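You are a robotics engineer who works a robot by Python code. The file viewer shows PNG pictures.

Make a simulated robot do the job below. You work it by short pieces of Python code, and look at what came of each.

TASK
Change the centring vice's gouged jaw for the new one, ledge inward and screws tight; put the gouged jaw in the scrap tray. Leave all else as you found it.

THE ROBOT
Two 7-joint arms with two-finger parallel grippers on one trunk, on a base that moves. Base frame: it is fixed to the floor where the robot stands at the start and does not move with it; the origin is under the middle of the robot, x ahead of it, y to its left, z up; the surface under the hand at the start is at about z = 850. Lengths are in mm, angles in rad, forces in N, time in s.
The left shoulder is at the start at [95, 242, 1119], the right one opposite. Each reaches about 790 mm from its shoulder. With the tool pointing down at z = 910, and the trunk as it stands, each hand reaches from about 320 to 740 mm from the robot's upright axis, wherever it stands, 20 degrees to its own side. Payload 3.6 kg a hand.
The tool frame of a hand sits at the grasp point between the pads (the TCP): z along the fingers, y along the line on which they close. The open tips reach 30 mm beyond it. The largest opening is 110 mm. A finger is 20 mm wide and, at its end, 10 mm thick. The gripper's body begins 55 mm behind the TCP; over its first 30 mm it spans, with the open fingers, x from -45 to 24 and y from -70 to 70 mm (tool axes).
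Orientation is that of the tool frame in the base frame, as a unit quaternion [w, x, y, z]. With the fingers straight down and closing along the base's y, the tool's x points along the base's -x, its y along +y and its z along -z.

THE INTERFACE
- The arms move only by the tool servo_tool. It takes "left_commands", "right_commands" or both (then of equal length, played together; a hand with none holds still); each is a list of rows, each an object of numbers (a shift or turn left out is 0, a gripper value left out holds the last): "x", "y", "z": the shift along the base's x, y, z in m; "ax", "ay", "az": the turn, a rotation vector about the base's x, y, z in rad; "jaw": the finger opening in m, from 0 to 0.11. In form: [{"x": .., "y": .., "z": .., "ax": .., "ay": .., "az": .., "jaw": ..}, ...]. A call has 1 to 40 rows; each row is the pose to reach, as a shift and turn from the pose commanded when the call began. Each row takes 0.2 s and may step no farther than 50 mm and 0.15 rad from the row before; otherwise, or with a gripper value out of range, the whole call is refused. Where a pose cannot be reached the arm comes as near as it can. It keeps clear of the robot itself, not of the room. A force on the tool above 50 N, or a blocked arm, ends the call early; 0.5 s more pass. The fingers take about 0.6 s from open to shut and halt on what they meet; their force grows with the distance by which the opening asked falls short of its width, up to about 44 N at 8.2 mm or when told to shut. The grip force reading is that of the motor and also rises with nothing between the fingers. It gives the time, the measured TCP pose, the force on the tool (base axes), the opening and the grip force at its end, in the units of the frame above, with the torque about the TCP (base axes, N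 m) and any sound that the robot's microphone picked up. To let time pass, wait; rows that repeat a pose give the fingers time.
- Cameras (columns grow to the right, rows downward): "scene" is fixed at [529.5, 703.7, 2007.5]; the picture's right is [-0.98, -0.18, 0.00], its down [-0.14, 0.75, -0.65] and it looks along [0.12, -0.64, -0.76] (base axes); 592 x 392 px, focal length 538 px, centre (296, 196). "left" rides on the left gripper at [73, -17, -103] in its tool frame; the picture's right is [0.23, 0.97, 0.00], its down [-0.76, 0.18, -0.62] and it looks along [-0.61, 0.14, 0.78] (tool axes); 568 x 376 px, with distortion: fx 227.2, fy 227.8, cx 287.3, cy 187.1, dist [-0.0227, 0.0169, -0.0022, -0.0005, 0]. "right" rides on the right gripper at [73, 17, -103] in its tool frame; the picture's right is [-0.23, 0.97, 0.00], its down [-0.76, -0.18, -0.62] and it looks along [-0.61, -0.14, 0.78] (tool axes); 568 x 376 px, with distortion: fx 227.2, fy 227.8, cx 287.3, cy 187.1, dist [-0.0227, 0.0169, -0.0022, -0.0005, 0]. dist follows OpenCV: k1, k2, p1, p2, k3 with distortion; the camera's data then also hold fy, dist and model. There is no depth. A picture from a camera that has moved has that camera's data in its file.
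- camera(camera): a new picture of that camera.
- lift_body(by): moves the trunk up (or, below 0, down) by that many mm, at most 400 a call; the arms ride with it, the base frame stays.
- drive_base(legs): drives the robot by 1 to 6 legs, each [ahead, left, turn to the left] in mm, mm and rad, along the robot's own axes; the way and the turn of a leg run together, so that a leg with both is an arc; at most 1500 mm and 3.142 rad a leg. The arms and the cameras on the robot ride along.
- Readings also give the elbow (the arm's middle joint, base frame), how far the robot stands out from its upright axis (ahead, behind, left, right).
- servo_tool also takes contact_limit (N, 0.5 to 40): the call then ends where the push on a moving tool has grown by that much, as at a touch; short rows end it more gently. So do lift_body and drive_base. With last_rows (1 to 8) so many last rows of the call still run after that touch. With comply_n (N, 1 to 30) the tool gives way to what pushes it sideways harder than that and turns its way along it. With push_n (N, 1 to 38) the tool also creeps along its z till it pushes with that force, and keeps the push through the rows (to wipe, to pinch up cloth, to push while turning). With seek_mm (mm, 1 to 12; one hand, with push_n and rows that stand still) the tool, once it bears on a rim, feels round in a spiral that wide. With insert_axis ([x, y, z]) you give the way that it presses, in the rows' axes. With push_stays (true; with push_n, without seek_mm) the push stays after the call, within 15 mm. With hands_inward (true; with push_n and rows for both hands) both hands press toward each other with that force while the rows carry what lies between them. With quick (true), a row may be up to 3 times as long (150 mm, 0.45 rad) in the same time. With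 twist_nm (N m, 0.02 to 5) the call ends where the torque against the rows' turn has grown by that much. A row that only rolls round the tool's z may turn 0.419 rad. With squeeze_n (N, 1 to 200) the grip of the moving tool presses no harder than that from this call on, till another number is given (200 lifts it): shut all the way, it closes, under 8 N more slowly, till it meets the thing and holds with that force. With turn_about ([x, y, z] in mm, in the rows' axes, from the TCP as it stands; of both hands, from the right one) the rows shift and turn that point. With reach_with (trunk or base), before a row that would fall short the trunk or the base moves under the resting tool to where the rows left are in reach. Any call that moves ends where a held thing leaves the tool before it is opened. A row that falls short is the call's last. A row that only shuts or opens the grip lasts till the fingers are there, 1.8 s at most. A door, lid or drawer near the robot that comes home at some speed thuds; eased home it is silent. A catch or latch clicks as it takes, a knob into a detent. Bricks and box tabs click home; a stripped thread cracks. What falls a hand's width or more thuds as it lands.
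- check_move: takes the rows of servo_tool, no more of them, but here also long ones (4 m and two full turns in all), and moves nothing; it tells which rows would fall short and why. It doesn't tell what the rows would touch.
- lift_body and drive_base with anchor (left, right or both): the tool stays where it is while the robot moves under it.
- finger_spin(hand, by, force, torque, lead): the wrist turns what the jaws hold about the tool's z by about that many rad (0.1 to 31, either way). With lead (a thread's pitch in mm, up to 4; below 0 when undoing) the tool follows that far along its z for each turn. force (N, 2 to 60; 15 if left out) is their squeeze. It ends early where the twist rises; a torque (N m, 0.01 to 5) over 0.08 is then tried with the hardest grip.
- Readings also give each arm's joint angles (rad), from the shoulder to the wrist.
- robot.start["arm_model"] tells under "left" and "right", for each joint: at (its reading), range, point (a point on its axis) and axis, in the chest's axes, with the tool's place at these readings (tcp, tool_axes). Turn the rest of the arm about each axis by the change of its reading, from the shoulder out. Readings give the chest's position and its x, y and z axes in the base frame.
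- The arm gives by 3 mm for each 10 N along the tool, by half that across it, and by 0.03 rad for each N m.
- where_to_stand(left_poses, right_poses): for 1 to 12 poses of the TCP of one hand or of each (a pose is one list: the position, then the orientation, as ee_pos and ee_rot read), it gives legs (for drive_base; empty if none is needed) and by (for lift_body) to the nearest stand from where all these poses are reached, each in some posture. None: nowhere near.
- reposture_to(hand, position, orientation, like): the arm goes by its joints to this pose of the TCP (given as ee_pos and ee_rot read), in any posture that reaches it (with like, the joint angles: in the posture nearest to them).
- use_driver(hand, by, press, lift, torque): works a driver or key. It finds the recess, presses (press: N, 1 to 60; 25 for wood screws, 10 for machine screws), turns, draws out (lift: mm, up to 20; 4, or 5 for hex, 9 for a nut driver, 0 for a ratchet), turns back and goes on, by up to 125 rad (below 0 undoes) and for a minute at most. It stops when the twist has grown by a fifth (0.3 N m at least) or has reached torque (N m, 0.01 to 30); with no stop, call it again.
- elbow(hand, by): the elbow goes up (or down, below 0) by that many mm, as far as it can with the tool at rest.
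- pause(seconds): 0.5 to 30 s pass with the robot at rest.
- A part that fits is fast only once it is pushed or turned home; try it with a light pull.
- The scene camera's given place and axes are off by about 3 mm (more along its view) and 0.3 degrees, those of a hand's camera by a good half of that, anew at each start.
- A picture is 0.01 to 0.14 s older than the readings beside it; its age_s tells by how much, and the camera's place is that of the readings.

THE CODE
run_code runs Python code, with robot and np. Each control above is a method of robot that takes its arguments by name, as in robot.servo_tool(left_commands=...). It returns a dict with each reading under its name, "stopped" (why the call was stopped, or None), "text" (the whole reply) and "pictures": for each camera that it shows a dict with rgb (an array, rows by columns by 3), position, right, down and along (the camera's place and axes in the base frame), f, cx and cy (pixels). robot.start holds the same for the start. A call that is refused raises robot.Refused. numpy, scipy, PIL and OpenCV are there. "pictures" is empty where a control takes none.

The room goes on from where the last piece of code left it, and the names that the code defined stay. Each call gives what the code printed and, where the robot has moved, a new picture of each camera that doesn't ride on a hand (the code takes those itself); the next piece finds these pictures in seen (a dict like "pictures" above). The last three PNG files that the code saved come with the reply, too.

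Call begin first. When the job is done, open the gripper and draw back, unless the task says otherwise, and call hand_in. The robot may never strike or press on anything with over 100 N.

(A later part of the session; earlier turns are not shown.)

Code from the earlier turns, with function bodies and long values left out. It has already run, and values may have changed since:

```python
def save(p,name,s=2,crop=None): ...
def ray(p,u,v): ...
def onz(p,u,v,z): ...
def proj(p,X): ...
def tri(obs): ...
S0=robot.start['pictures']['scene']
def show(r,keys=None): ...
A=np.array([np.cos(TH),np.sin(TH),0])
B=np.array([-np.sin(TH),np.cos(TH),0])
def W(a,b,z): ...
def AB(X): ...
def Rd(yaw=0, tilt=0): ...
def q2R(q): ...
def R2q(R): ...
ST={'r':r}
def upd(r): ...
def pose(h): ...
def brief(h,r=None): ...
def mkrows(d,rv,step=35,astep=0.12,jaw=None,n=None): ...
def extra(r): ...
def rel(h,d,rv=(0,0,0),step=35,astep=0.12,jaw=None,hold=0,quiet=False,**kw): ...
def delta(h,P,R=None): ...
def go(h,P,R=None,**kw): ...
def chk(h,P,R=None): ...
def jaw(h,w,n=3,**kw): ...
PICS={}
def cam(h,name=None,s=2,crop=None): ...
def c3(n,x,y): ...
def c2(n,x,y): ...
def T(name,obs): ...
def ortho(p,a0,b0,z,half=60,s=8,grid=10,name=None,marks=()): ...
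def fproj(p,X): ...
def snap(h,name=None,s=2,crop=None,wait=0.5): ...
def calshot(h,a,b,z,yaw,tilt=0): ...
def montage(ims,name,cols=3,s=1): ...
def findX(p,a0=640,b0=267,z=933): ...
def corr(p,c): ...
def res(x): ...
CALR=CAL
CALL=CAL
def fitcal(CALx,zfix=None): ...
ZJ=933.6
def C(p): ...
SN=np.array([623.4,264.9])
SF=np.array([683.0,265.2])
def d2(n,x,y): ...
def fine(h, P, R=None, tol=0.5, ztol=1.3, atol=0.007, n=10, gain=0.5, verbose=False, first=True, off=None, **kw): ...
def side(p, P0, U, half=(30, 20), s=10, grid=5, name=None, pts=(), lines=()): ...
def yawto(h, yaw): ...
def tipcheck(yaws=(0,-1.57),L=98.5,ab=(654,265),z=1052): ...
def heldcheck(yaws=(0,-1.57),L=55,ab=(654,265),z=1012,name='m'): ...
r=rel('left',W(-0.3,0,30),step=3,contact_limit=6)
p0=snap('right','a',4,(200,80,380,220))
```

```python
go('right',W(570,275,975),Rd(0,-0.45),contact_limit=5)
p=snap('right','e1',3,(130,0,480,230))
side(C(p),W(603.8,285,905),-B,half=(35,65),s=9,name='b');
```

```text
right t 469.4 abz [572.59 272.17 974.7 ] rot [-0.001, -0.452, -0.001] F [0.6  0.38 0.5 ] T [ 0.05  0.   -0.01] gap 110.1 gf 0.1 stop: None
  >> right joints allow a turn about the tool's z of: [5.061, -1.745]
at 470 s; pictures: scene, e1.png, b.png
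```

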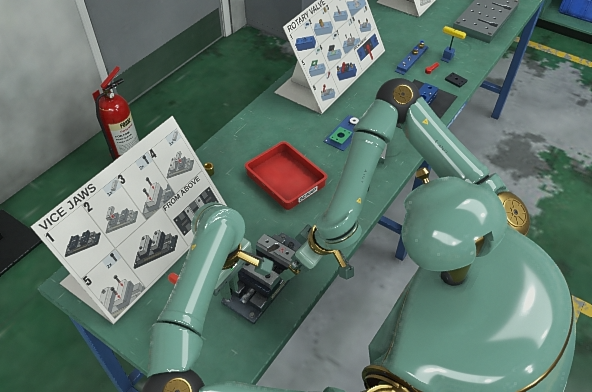

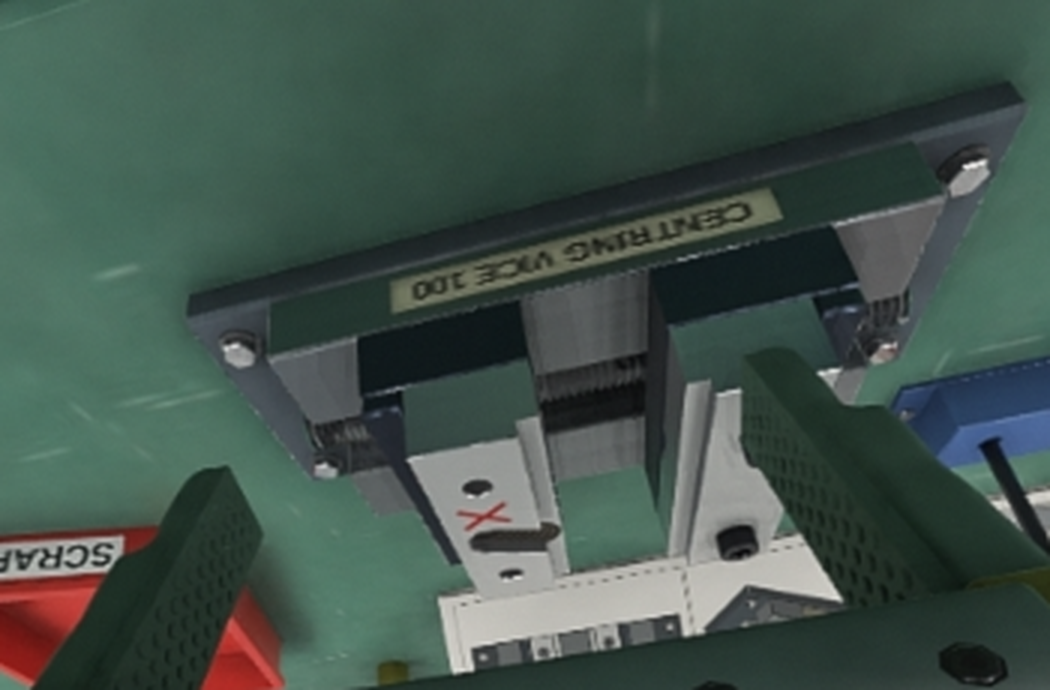

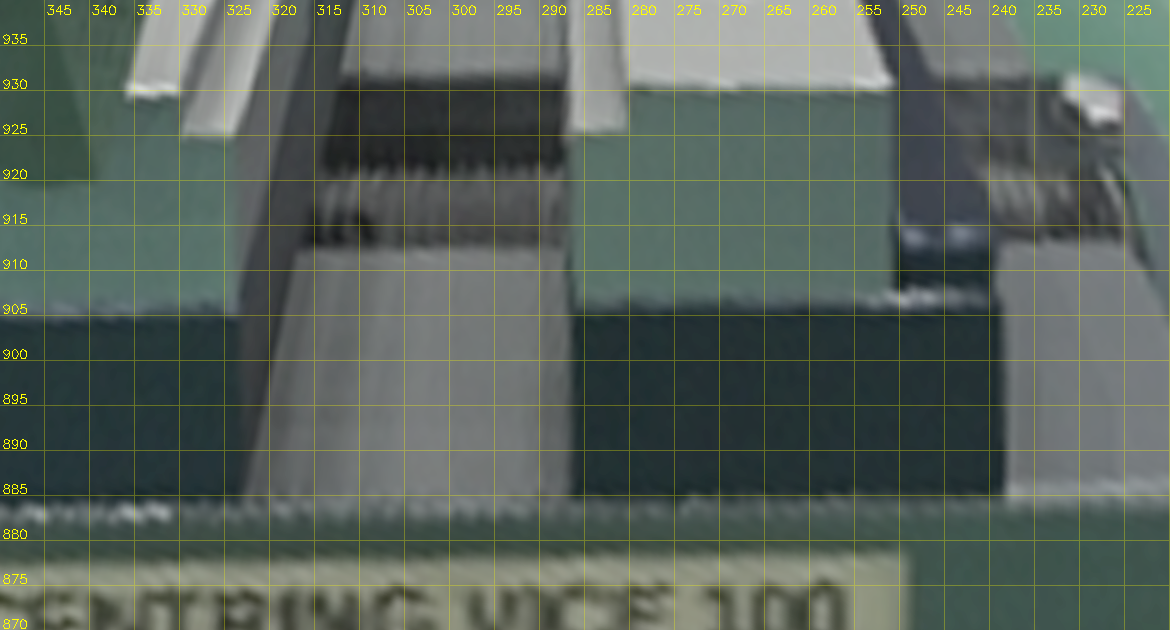

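```python
go('right',W(590,270,1010),Rd(0,0),quiet=True,jaw=54)
JC=np.array([653.3,268.8])
fine('right',W(*JC,980),Rd(0),tol=0.8)
p=snap('right','o1',0)
ortho(C(p),653,268,ZJ,half=(58,40),s=8,grid=5,name='m',marks=[(*SN,4.5),(*SF,4.5)]); PICS['o1']=p
go('right',W(*JC,950),Rd(0),step=3,contact_limit=5)
fine('right',W(*JC,950),Rd(0),tol=0.8,first=False)
p=snap('right','o2',3,(130,40,480,270))
```

```text
fine err [-0.75  0.11 -0.2 ] [-4.33  1.11  2.31] iters 3
right t 473.9 abz [654.05 268.69 980.2 ] rot [0.004, -0.001, -0.002] F [ 0.05  0.13 -0.5 ] T [-0.01  0.04  0.  ] gap 53.7 gf 0.1 stop: None
right t 477.0 abz [653.34 268.81 948.4 ] rot [-0.002, -0.002, -0.0] F [ 0.71 -0.12 -0.3 ] T [ 0.02 -0.04 -0.01] gap 53.7 gf 0.1 stop: None
  >> right joints allow a turn about the tool's z of: [5.411, -0.524]
fine err [0.2  0.21 0.1 ] [1.53 2.38 0.36] iters 2
right t 478.2 abz [653.1  268.59 949.9 ] rot [-0.002, -0.002, -0.0] F [ 0.22 -0.23  0.7 ] T [ 0.    0.01 -0.01] gap 53.7 gf 0.1 stop: None
at 479 s; pictures: scene, m.png, o2.png
```

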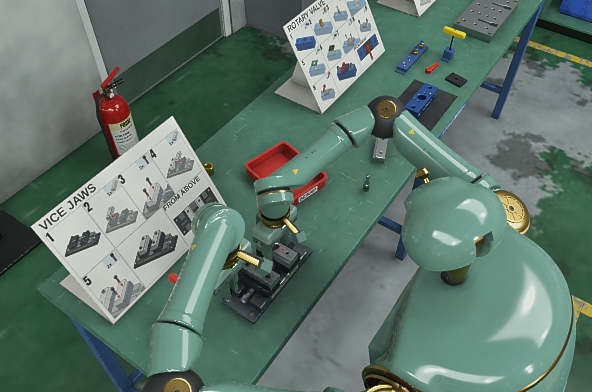

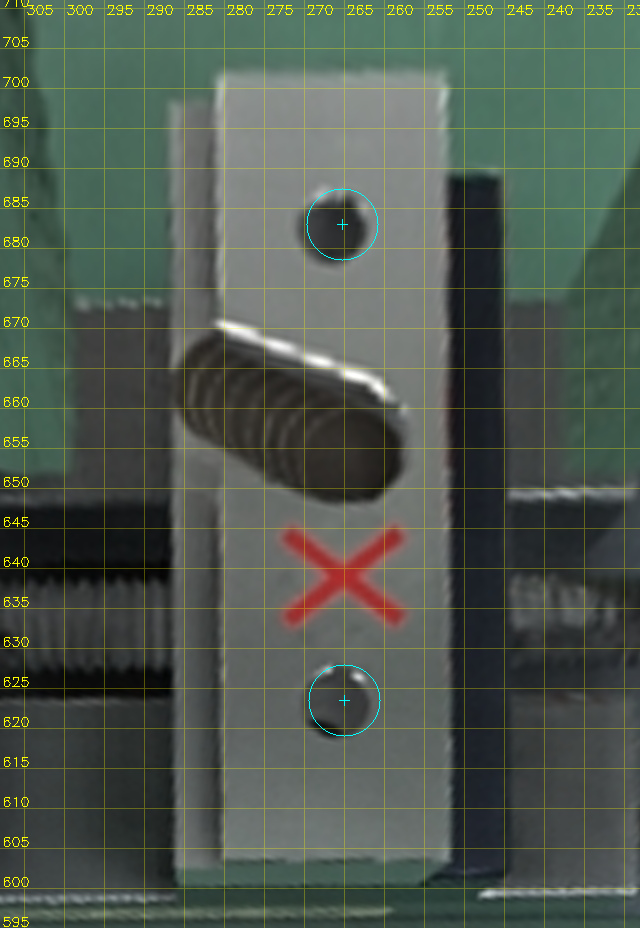

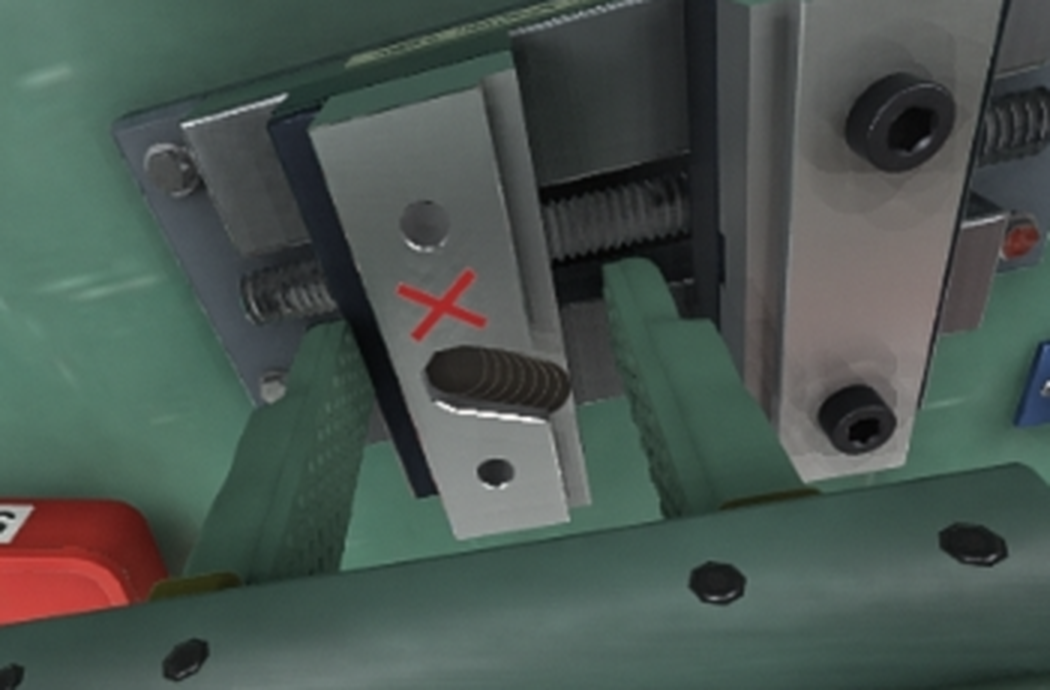

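```python
jaw('right',0,n=3,squeeze_n=200)
p=snap('right','o3',0); brief('right'); OLDPOSE=pose('right'); OLDJ=ST['r']['right_joint angles']
r=rel('right',[0,0,15],step=1.5,contact_limit=14)
upd(robot.pause(seconds=0.5)); brief('right')
p=snap('right','o4',3,(130,40,480,270),wait=0)
```

```text
right t 479.7 abz [652.72 268.97 949.6 ] rot [-0.002, -0.002, -0.0] F [ 0.13 -0.05  0.1 ] T [-0.01  0.    0.  ] gap 34.7 gf 44.1 stop: None
  >> right joints allow a turn about the tool's z of: [5.411, -0.524]
right t 480.2 abz [652.72 268.97 949.6 ] rot [-0.002, -0.002, -0.0] F [-0.18 -0.08 -0.1 ] T [-0.01 -0.06  0.  ] gap 34.7 gf 44.4 stop: None
right t 482.6 abz [652.68 270.49 964.9 ] rot [-0.002, -0.002, 0.002] F [-0.26  0.1  -1.4 ] T [0.02 0.02 0.  ] gap 34.7 gf 43.8 stop: None
  >> right joints allow a turn about the tool's z of: [5.411, -0.524]
right t 483.1 abz [652.72 270.4  964.7 ] rot [-0.002, -0.0, 0.002] F [ 0.6  0.6 -1.4] T [-0.03 -0.01 -0.01] gap 34.7 gf 44.3 stop: None
at 483 s; pictures: scene, o4.png
```

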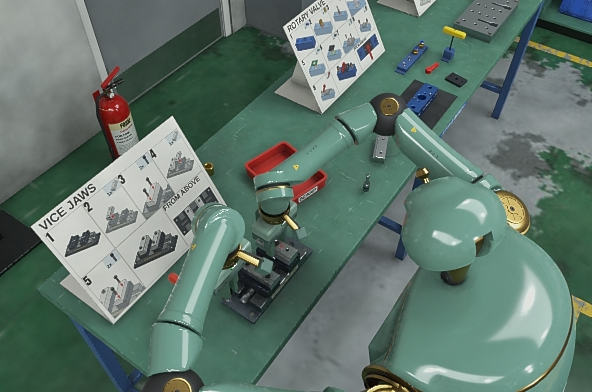

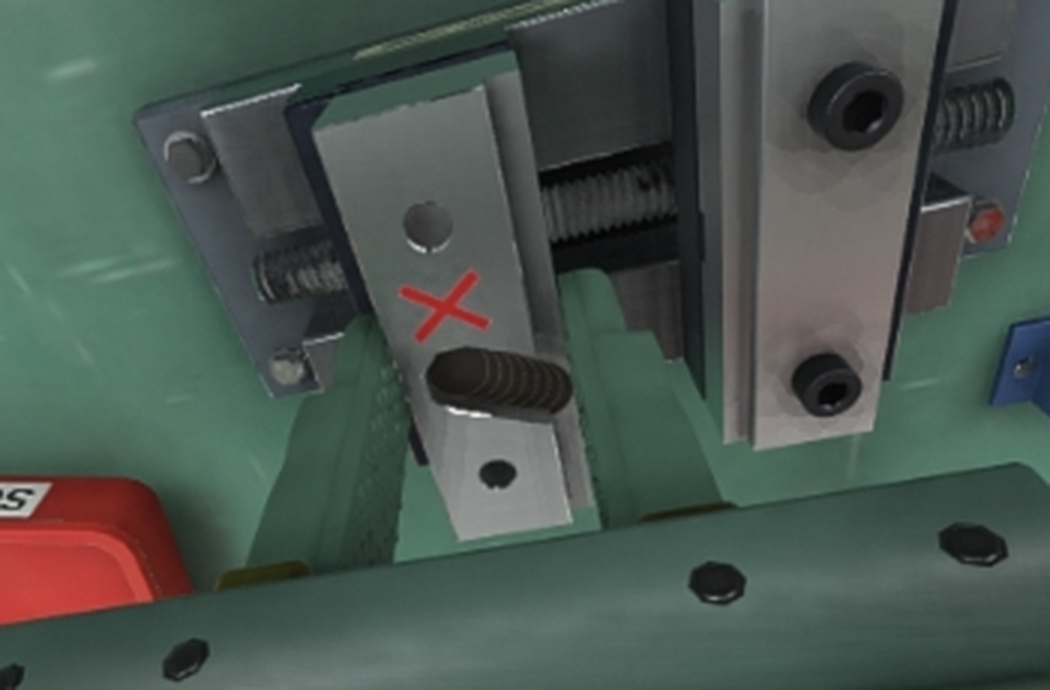

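```python
rel('right',[0,0,55],quiet=True)
go('right',W(660,215,1010),Rd(-0.1),quiet=True)
p=snap('right','seat1',3,(200,0,550,230))
go('right',W(690,150,1030),Rd(-0.1),quiet=True)
BASE0=ST['r']['robot x, y, heading']; print(BASE0)
r=upd(robot.drive_base(legs=[[0,-300,0]])); brief('right'); extra(r); print(r['robot x, y, heading'])
go('right',W(760,-60,1030),Rd(-0.1),quiet=True)
p=snap('right','tr1',2)
```

```text
[272.0, 227.8, -0.429]
right t 488.7 abz [ 694.31 -143.11 1029.1 ] rot [-0.003, -0.003, -0.103] F [-0.18 -0.08 -1.8 ] T [-0.02  0.04  0.  ] gap 34.7 gf 44.0 stop: None
[147.5, -40.5, -0.424]
at 491 s; pictures: scene, seat1.png, tr1.png
```

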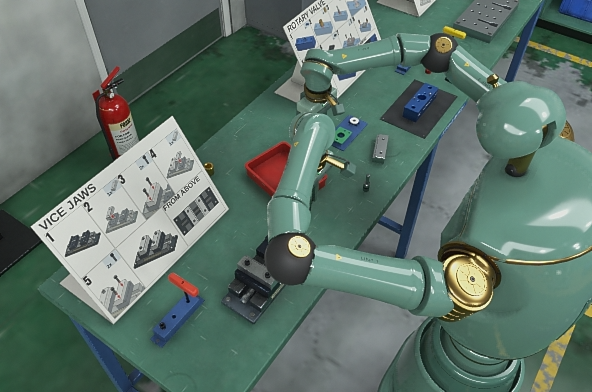

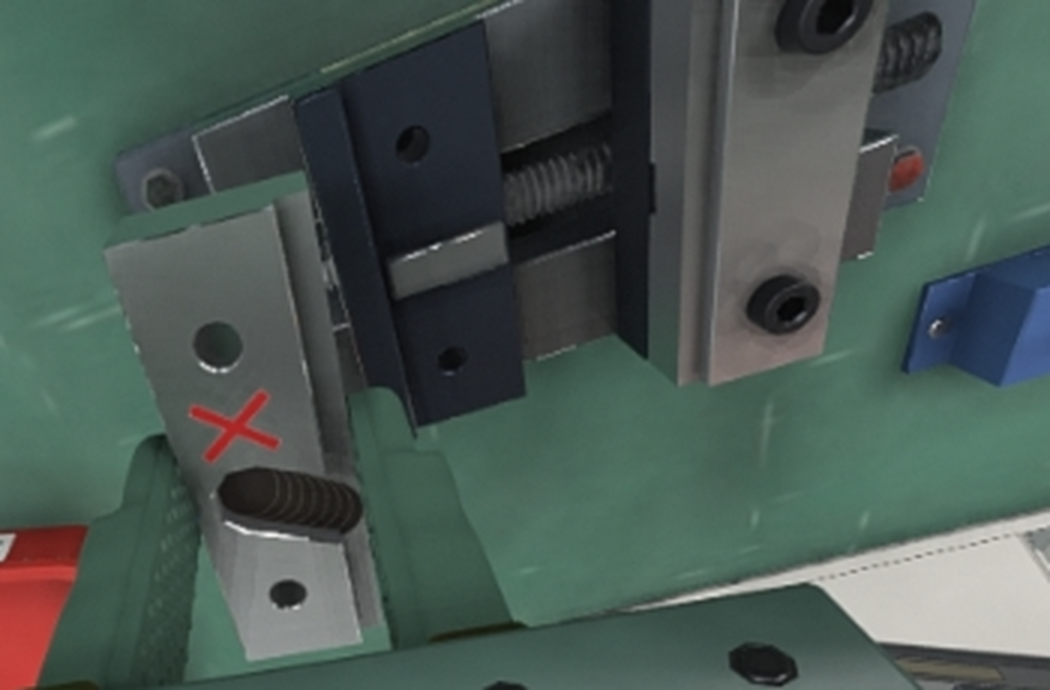

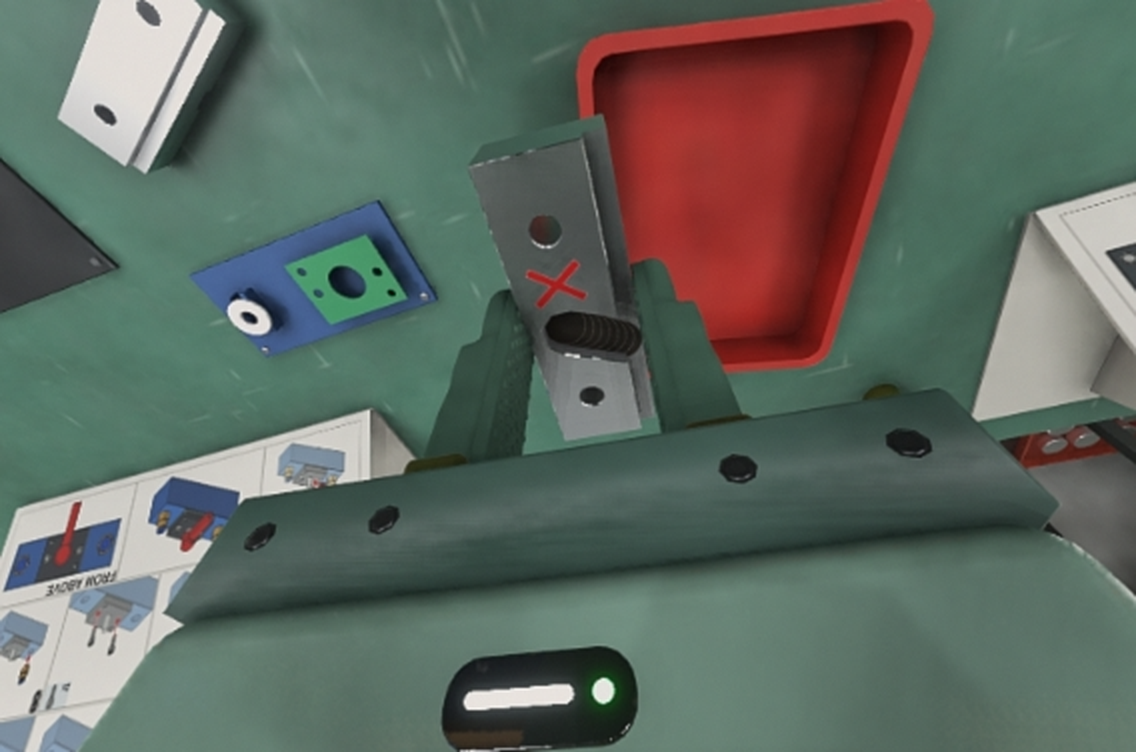

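```python
Xr=T('tray near right rim',[d2('n1',583,307),d2('tr1',590,48),(S0,975/3,525/3)])
zr=Xr[2]
ortho(C(PICS['tr1']),815,15,zr,half=(130,110),s=4,grid=20,name='m')
ortho(S0,815,15,zr,half=(130,110),s=4,grid=20,name='m2')
N1=T('new jaw hole1',[d2('n1',286,264),d2('tr1',149,12)])
N2=T('new jaw hole2',[d2('n1',236,310),d2('tr1',105,115)])
```

```text
tray near right rim [705.66 -34.68 882.84] [[0.3, 4.5], [2.4, 3.0], [2.4, 1.8]]
new jaw hole1 [ 629.76 -216.88  873.27] [[-0.4, 0.1], [0.7, -0.1]]
new jaw hole2 [ 652.58 -272.88  873.1 ] [[-0.6, 0.3], [1.0, -0.2]]
at 491 s; pictures: m.png, m2.png
```

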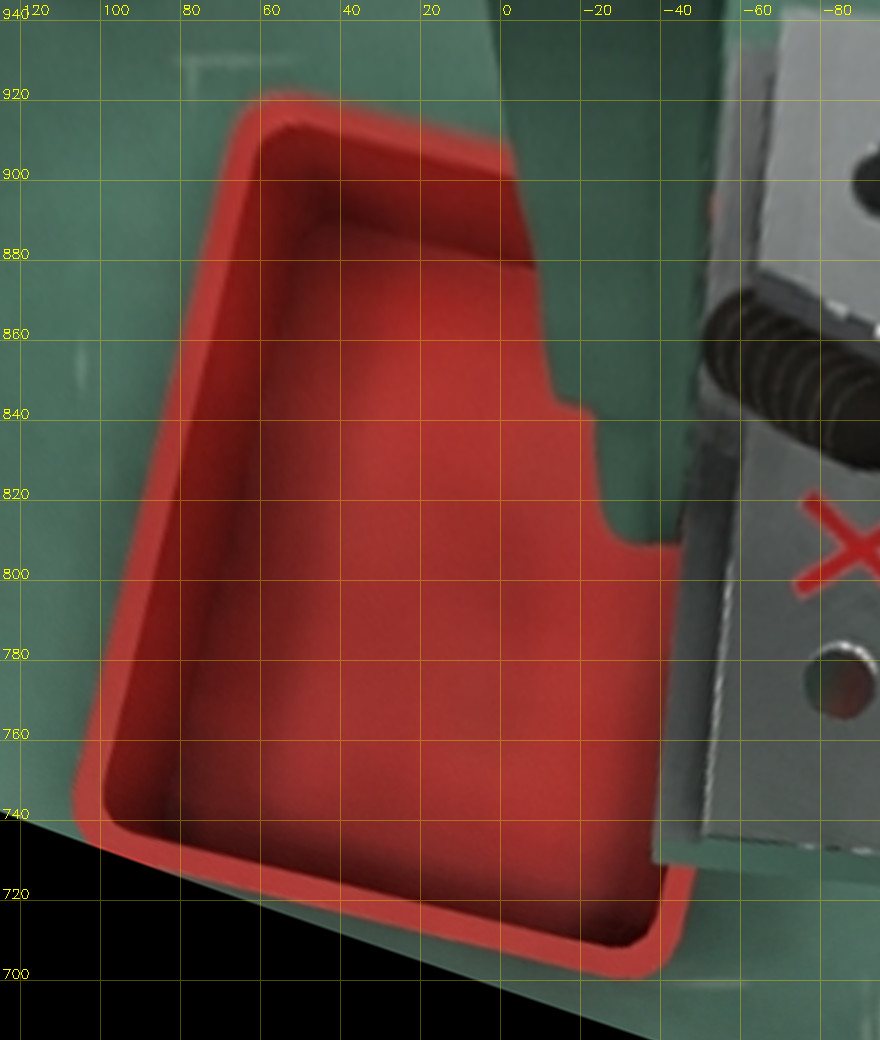

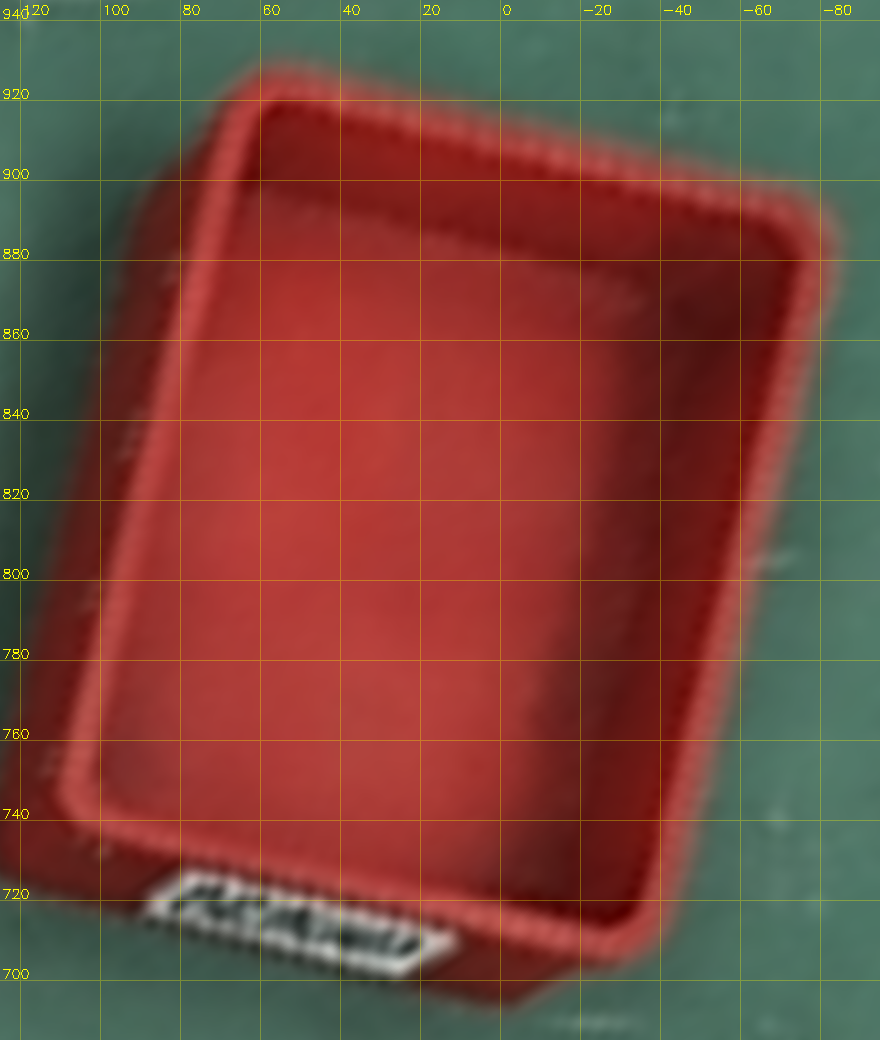

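```python
chk('right',W(800,14,892),Rd(-0.24))
go('right',W(800,14,1000),Rd(-0.24),quiet=True)
go('right',W(800,14,912),Rd(-0.24),contact_limit=6)
r=rel('right',[0,0,-28],step=1.5,contact_limit=4)
upd(robot.pause(seconds=0.5)); brief('right')
p=snap('right','a',2,wait=0)
```

```text
right hand would fall short: row 5 (row 5: the arm is stretched; short by 11.0 mm and 0.017 rad; the last pose is in reach with the trunk moved by -150.0 mm; with reach_with the robot looks for a place from which the rows are in reach)
right t 495.4 abz [797.05  10.43 933.4 ] rot [0.006, 0.001, -0.233] F [ 0.21  0.75 -1.8 ] T [ 0.03 -0.03  0.03] gap 34.7 gf 44.0 stop: None
  >> right hand out of reach, approached as far as the arm can: row 3 (row 3: joint 3, 7 at its end (1 is at the shoulder); short by 21.0 mm and 0.0 rad) | right joints allow a turn about the tool's z of: [5.934, 0.0]
right t 499.9 abz [794.14  10.53 905.5 ] rot [0.005, 0.005, -0.233] F [-0.18 -0.08 -2.4 ] T [-0.01 -0.   -0.04] gap 34.7 gf 44.1 stop: None
  >> right joints allow a turn about the tool's z of: [0.0, 0.0]
right t 500.4 abz [794.22  10.35 905.5 ] rot [0.003, 0.005, -0.237] F [ 0.87  0.51 -2.6 ] T [-0.    0.01 -0.01] gap 34.7 gf 44.3 stop: None
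at 500 s; pictures: scene, a.png
```

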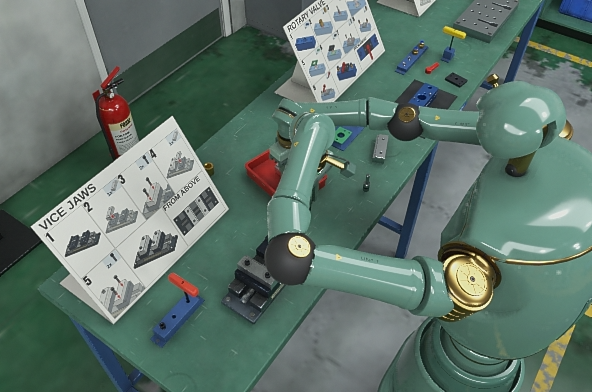

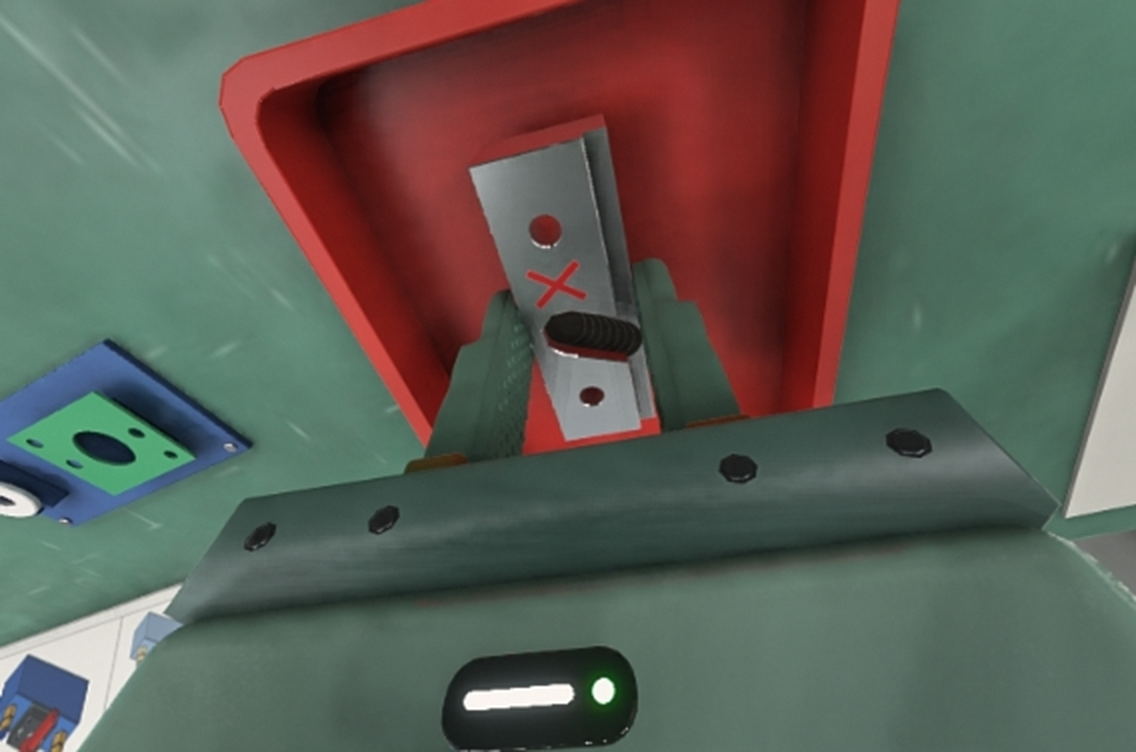

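```python
print(ST['r']['right_joint angles'],ST['r']['chest position'],ST['r']['trunk travel left (down, up)'])
r=upd(robot.lift_body(by=-11,contact_limit=4)); brief('right'); extra(r)
r=upd(robot.lift_body(by=-6,contact_limit=3)); brief('right'); extra(r)
upd(robot.pause(seconds=0.5)); brief('right')
```

```text
[1.724, -0.267, -2.018, 0.271, -1.672, 1.717, -2.92] [210.1, -67.1, 1149.5] [-265.0, 498.0]
right t 501.9 abz [796.22   9.83 894.7 ] rot [0.006, 0.001, -0.237] F [ 1.33 -0.27 -0.8 ] T [ 0.   -0.05  0.03] gap 34.7 gf 44.0 stop: None
right t 502.8 abz [796.6   11.65 893.7 ] rot [-0.001, -0.004, -0.235] F [0.12 0.94 0.5 ] T [-0.04 -0.08 -0.02] gap 34.7 gf 43.4 stop: the force on the tool changed by as much as was asked; the commanded pose is now the measured one
  >> stopped: the force on the tool changed by as much as was asked; the commanded pose is now the measured one
right t 503.3 abz [796.96  11.59 893.7 ] rot [0.002, -0.002, -0.235] F [-0.34  0.5  -0.2 ] T [-0.01 -0.04  0.03] gap 34.7 gf 44.5 stop: None
at 503 s; pictures: scene
```

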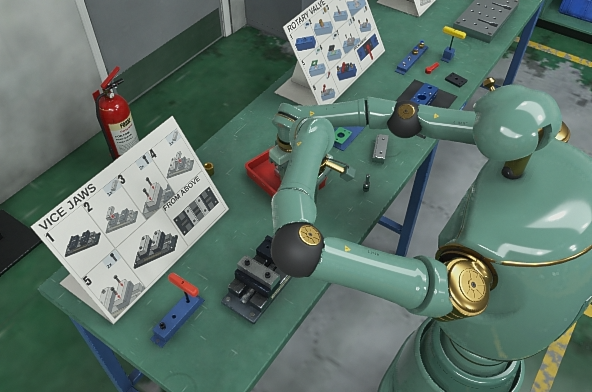

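```python
def safe(h,P,R=None,**kw):
    d,rv=delta(h,P,R); c=robot.check_move(**{h+'_commands':mkrows(d,rv,kw.get('step',35),kw.get('astep',0.12))})
    if 'every row is in reach' not in c['text']: raise RuntimeError(c['text'])
    return go(h,P,R,**kw)
jaw('right',54,n=3)
rel('right',[0,0,30],step=6,contact_limit=6)
rel('right',[0,0,60])
p=snap('right','a',2)
safe('right',W(700,-130,1000),Rd(-0.8),quiet=True)
NY=-1.184
safe('right',W(642,-243,945),Rd(NY))
p=snap('right','nj1',3,(130,0,480,230))
ortho(C(p),642,-243,873.6,half=(45,60),s=9,grid=5,name='m');
```

```text
right t 504.2 abz [796.03   9.52 894.3 ] rot [0.002, -0.002, -0.235] F [ 0.15  0.4  -0.5 ] T [ 0.02 -0.   -0.02] gap 54.7 gf 0.1 stop: None
  >> right joints allow a turn about the tool's z of: [5.76, -0.175]
right t 505.8 abz [793.55  11.36 925.3 ] rot [0.001, -0.004, -0.235] F [-0.02 -0.45 -0.7 ] T [-0.   -0.01 -0.01] gap 54.7 gf 0.1 stop: None
  >> right joints allow a turn about the tool's z of: [5.76, -0.175]
right t 506.7 abz [795.21  12.78 985.5 ] rot [0.002, -0.002, -0.235] F [ 0.84 -0.17  0.6 ] T [0.01 0.03 0.02] gap 54.7 gf 0.0 stop: None
  >> right joints allow a turn about the tool's z of: [5.934, 0.0]
right t 509.9 abz [ 642.49 -241.94  945.8 ] rot [0.004, 0.001, -1.183] F [0.05 0.13 0.2 ] T [-0.02  0.01 -0.02] gap 54.7 gf 0.1 stop: None
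  >> right joints allow a turn about the tool's z of: [5.061, -1.396]
at 510 s; pictures: scene, a.png, nj1.png, m.png
```

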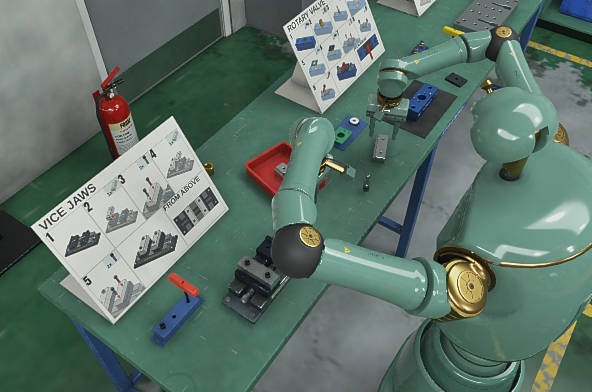

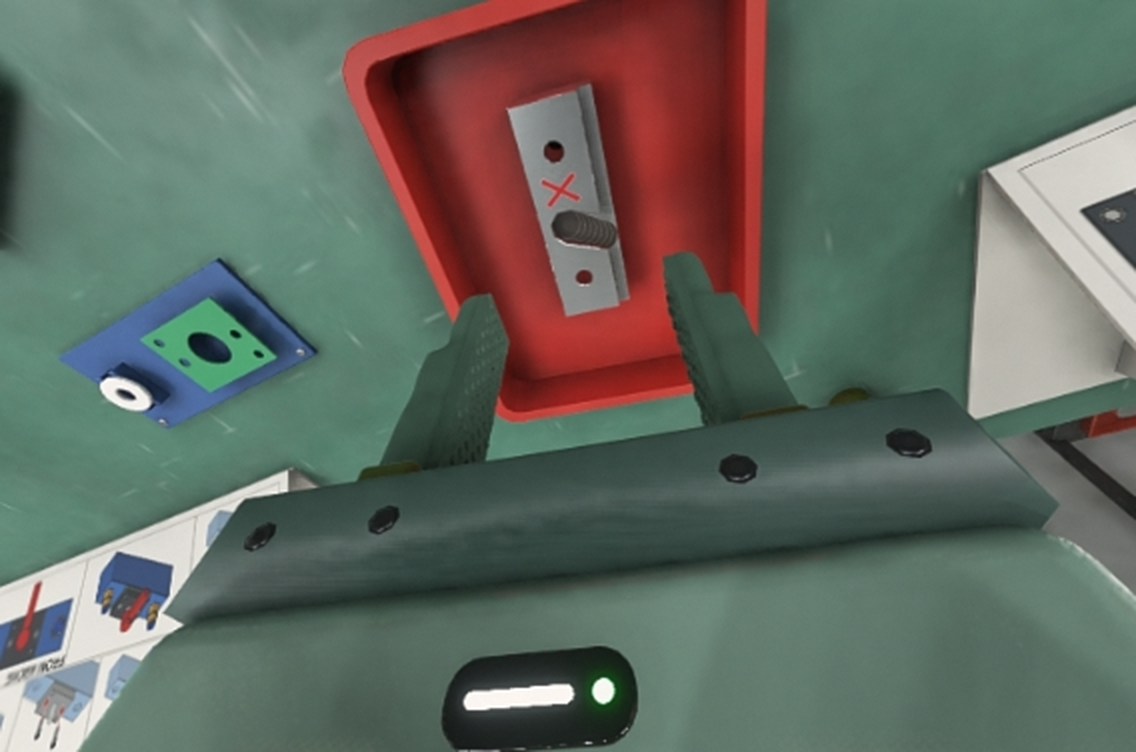

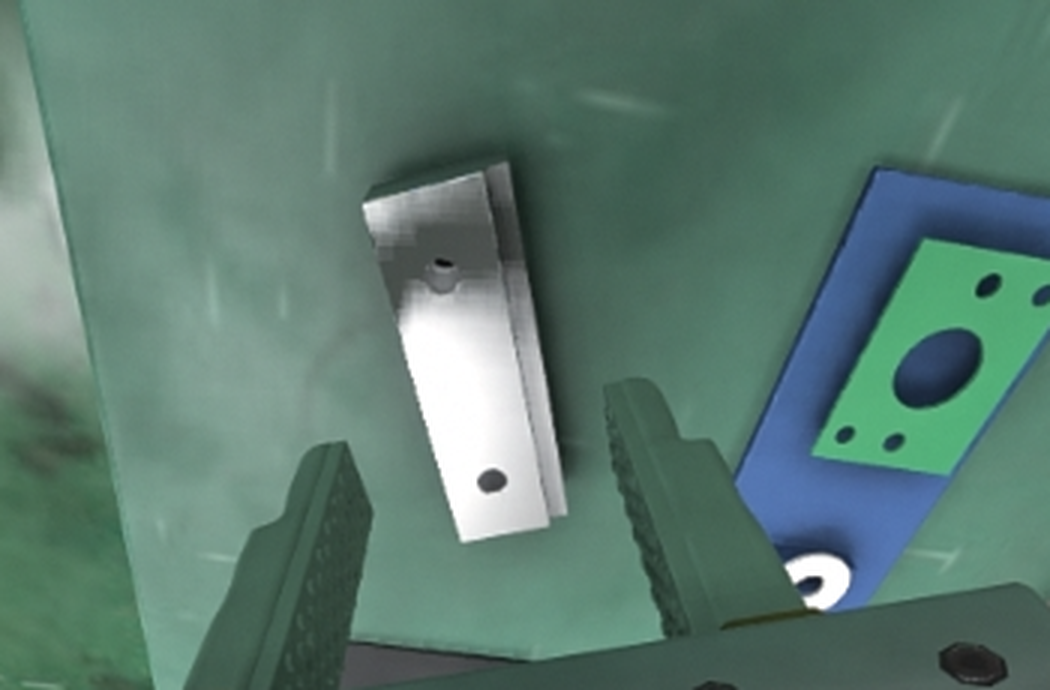

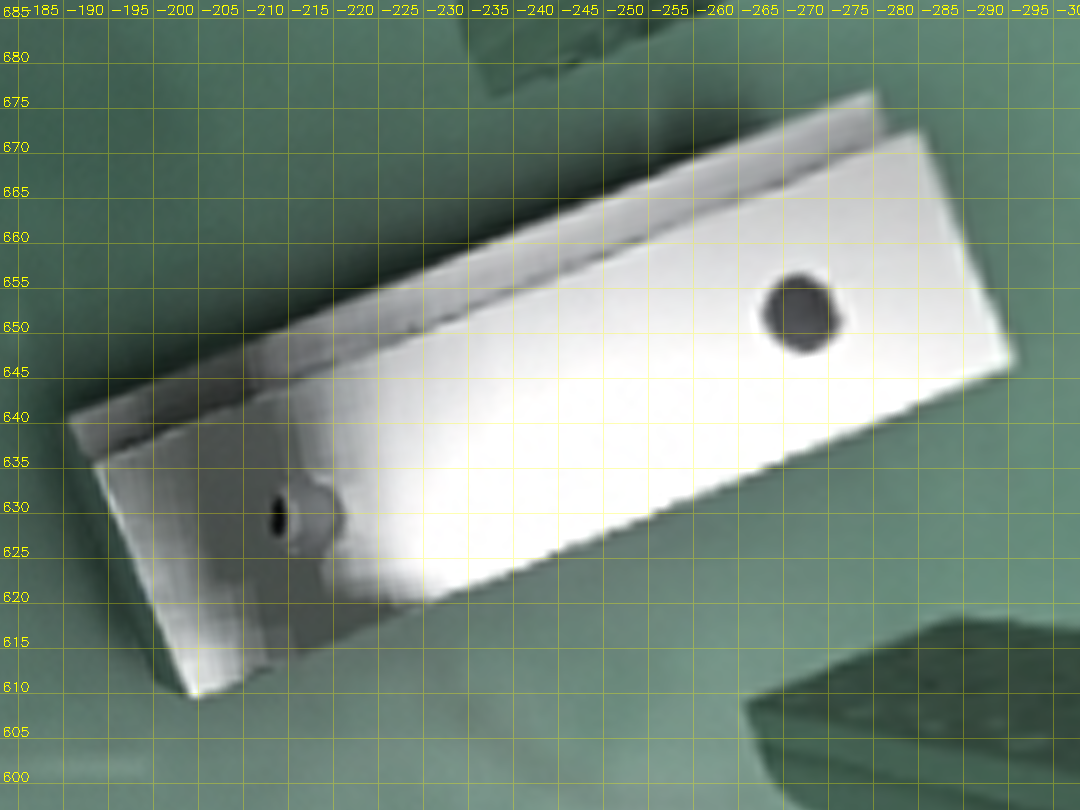

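```python
NC=np.array([643.7,-243.6]); NY=-1.187
safe('right',W(*NC,915),Rd(NY),quiet=True)
safe('right',W(*NC,890),Rd(NY),step=3,contact_limit=5)
fine('right',W(*NC,890),Rd(NY),tol=0.6,first=False)
jaw('right',0,n=3)
p=snap('right','nj2',0); brief('right'); NEWGRIP=pose('right')
r=rel('right',[0,0,15],step=2,contact_limit=10)
rel('right',[0,0,110])
p=snap('right','nj3',3,(130,40,480,270))
def inhand(p,zt=16,name=None,half=(56,28),s=9):
    q=dict(C(p)); P,R=p['tcp']; M=Rd()*R.inv()   # re-express as if TCP stood at (0,0,0), yaw 0
    q['position']=M.apply(q['position']-P)
    for k in('right','down','along'): q[k]=M.apply(q[k])
    return ortho(q,0,0,-zt,half=half,s=s,grid=5,name=name)
montage([inhand(PICS[n]) for n in('o3','o4','nj3')],'m',3)
```

```text
right t 513.3 abz [ 643.72 -246.11  888.7 ] rot [0.0, 0.0, -1.19] F [ 0.07 -0.41 -1.  ] T [ 0.02 -0.01 -0.01] gap 54.7 gf 0.0 stop: None
  >> right joints allow a turn about the tool's z of: [5.061, -1.571]
fine err [ 1.68 -0.02 -0.6 ] [7.05 1.49 4.88] iters 9
right t 519.0 abz [ 642.02 -243.58  890.6 ] rot [-0.005, -0.005, -1.192] F [-0.29 -0.57 -0.2 ] T [ 0.03 -0.02 -0.03] gap 54.7 gf 0.1 stop: None
right t 520.0 abz [ 641.77 -243.04  890.2 ] rot [-0.003, -0.005, -1.183] F [-0.6  -0.38 -0.1 ] T [0.04 0.02 0.01] gap 34.3 gf 44.2 stop: None
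  >> right joints allow a turn about the tool's z of: [5.061, -1.571]
right t 520.5 abz [ 641.68 -243.08  890.2 ] rot [-0.003, -0.005, -1.183] F [ 0.45  1.19 -0.1 ] T [0.02 0.01 0.  ] gap 34.3 gf 43.8 stop: None
right t 522.5 abz [ 644.95 -244.45  905.6 ] rot [-0.003, -0.005, -1.183] F [-0.41 -1.28 -1.8 ] T [ 0.01  0.03 -0.04] gap 34.3 gf 44.1 stop: None
  >> right joints allow a turn about the tool's z of: [5.061, -1.571]
right t 523.7 abz [ 641.59 -243.12 1014.5 ] rot [-0.006, -0.003, -1.183] F [-0.17  0.36 -2.3 ] T [-0.03 -0.01 -0.03] gap 34.3 gf 44.0 stop: None
  >> right joints allow a turn about the tool's z of: [5.236, -1.396]
at 524 s; pictures: scene, nj3.png, m.png
```

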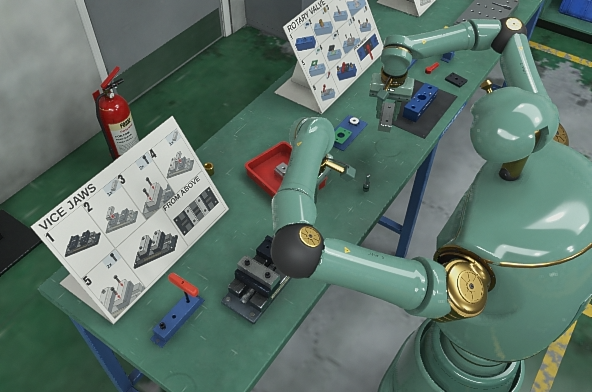

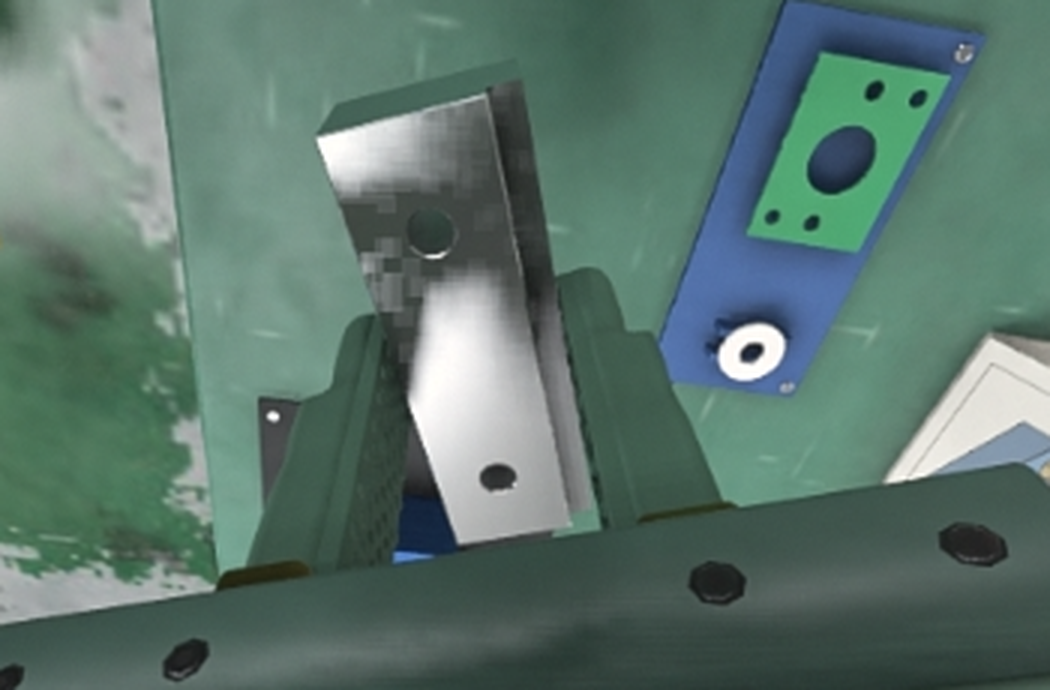

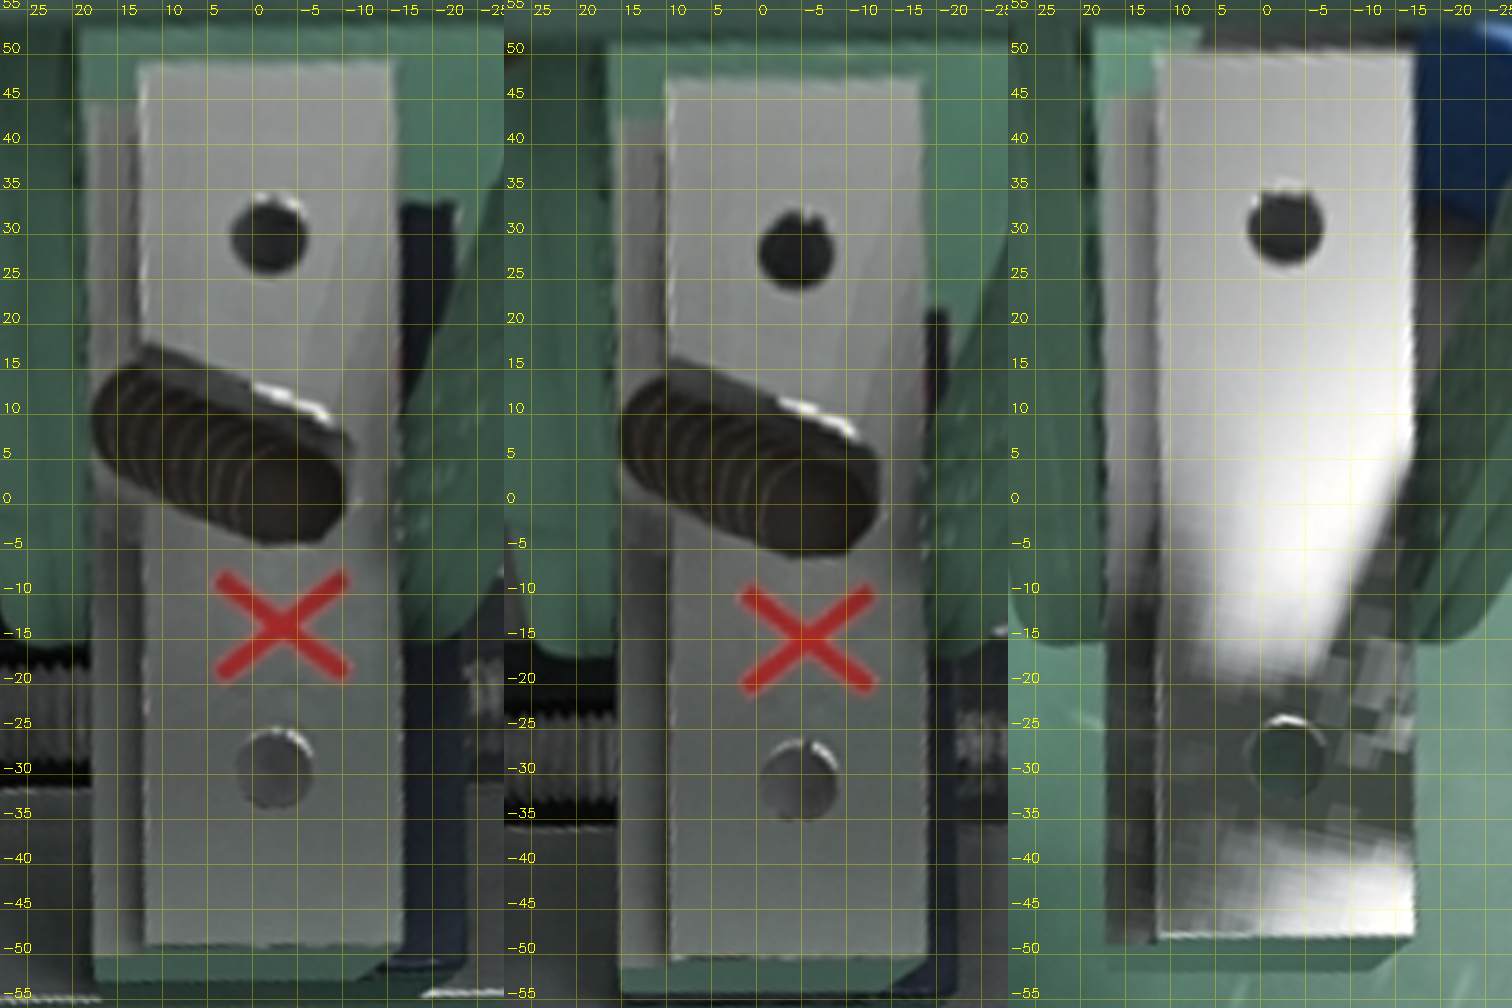

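```python
rr=robot.camera(camera='right'); print(rr.keys()); print(rr['text'])
def mount(p):
    P,R=p['tcp']; return R.inv().apply(p['position']-P),R.inv().apply(np.array([p['right'],p['down'],p['along']]))
for n in('o1','o2','o3','o4','seat1','tr1','nj1','nj2','nj3','e1'):
    m=mount(PICS[n]); print(n,m[0],np.round(m[1].ravel(),3).tolist())
for p in CALR+CALL[:10]:
    if isinstance(p,dict): m=mount(p); print(m[0],np.round(m[1].ravel(),3).tolist())
```

```text
dict_keys(['stopped', 'text', 'taken', 'pictures'])
taken
o1 [  71.99   17.75 -102.81] [-0.226, 0.974, 0.0, -0.762, -0.177, -0.623, -0.607, -0.141, 0.782]
o2 [  71.24   17.83 -103.1 ] [-0.227, 0.974, 0.002, -0.762, -0.176, -0.624, -0.607, -0.144, 0.782]
o3 [  71.24   17.83 -103.1 ] [-0.227, 0.974, 0.003, -0.762, -0.176, -0.624, -0.607, -0.144, 0.782]
o4 [  72.36   15.19 -102.56] [-0.23, 0.973, 0.0, -0.761, -0.179, -0.623, -0.606, -0.143, 0.782]
seat1 [  72.17   17.88 -101.69] [-0.229, 0.973, 0.001, -0.761, -0.178, -0.624, -0.607, -0.144, 0.782]
tr1 [  73.21   17.3  -102.28] [-0.228, 0.974, -0.001, -0.761, -0.179, -0.624, -0.607, -0.142, 0.782]
nj1 [  73.62   17.5  -102.4 ] [-0.227, 0.974, 0.0, -0.762, -0.177, -0.623, -0.606, -0.141, 0.782]
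nj2 [  71.1    18.29 -102.3 ] [-0.227, 0.974, 0.0, -0.762, -0.177, -0.624, -0.607, -0.142, 0.782]
nj3 [  71.19   16.73 -103.43] [-0.227, 0.974, -0.0, -0.763, -0.178, -0.622, -0.606, -0.141, 0.783]
e1 [  74.31   17.7  -104.06] [-0.225, 0.974, 0.001, -0.762, -0.175, -0.624, -0.607, -0.141, 0.782]
[  73.27   15.93 -104.5 ] [-0.227, 0.974, -0.003, -0.762, -0.179, -0.623, -0.607, -0.139, 0.783]
[  70.87   18.5  -104.54] [-0.226, 0.974, 0.001, -0.761, -0.175, -0.625, -0.609, -0.142, 0.781]
[  72.28   17.18 -103.61] [-0.228, 0.974, 0.001, -0.76, -0.177, -0.625, -0.609, -0.144, 0.78]
[  72.47   18.59 -102.15] [-0.226, 0.974, -0.0, -0.763, -0.177, -0.622, -0.606, -0.14, 0.783]
[  72.44   17.9  -103.13] [-0.224, 0.975, 0.001, -0.762, -0.175, -0.624, -0.608, -0.141, 0.781]
[  72.94   17.   -102.23] [-0.228, 0.974, -0.001, -0.76, -0.179, -0.624, -0.608, -0.142, 0.781]
[  71.99   16.62 -102.79] [-0.229, 0.973, -0.001, -0.761, -0.18, -0.624, -0.607, -0.142, 0.782]
[  72.1    17.84 -102.97] [-0.228, 0.974, 0.0, -0.761, -0.178, -0.624, -0.607, -0.142, 0.782]
[  69.59   16.16 -103.04] [-0.226, 0.974, 0.001, -0.761, -0.176, -0.625, -0.608, -0.142, 0.781]
[  72.39  -18.23 -103.86] [0.228, 0.974, 0.002, -0.76, 0.179, -0.624, -0.608, 0.141, 0.781]
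[  71.95  -17.69 -104.  ] [0.227, 0.974, 0.003, -0.762, 0.179, -0.623, -0.607, 0.139, 0.782]
[  72.09  -18.59 -104.13] [0.228, 0.974, -0.001, -0.762, 0.178, -0.622, -0.606, 0.143, 0.783]
[  72.01  -17.31 -102.87] [0.227, 0.974, -0.0, -0.761, 0.178, -0.623, -0.607, 0.142, 0.782]
[  72.21  -15.38 -103.26] [0.224, 0.975, -0.0, -0.763, 0.176, -0.622, -0.606, 0.139, 0.783]
[  72.16  -15.29 -102.81] [0.228, 0.974, -0.001, -0.762, 0.178, -0.623, -0.606, 0.143, 0.782]
[  72.88  -18.31 -102.61] [0.227, 0.974, 0.002, -0.761, 0.179, -0.624, -0.608, 0.14, 0.781]
[  73.05  -15.92 -103.43] [0.228, 0.974, -0.001, -0.761, 0.178, -0.624, -0.607, 0.143, 0.782]
[  72.03  -17.   -101.85] [0.229, 0.973, 0.003, -0.761, 0.181, -0.623, -0.607, 0.14, 0.782]
[  74.    -16.33 -102.55] [0.227, 0.974, 0.003, -0.763, 0.18, -0.621, -0.606, 0.139, 0.784]
at 524 s; pictures: none, as the robot has not moved
```

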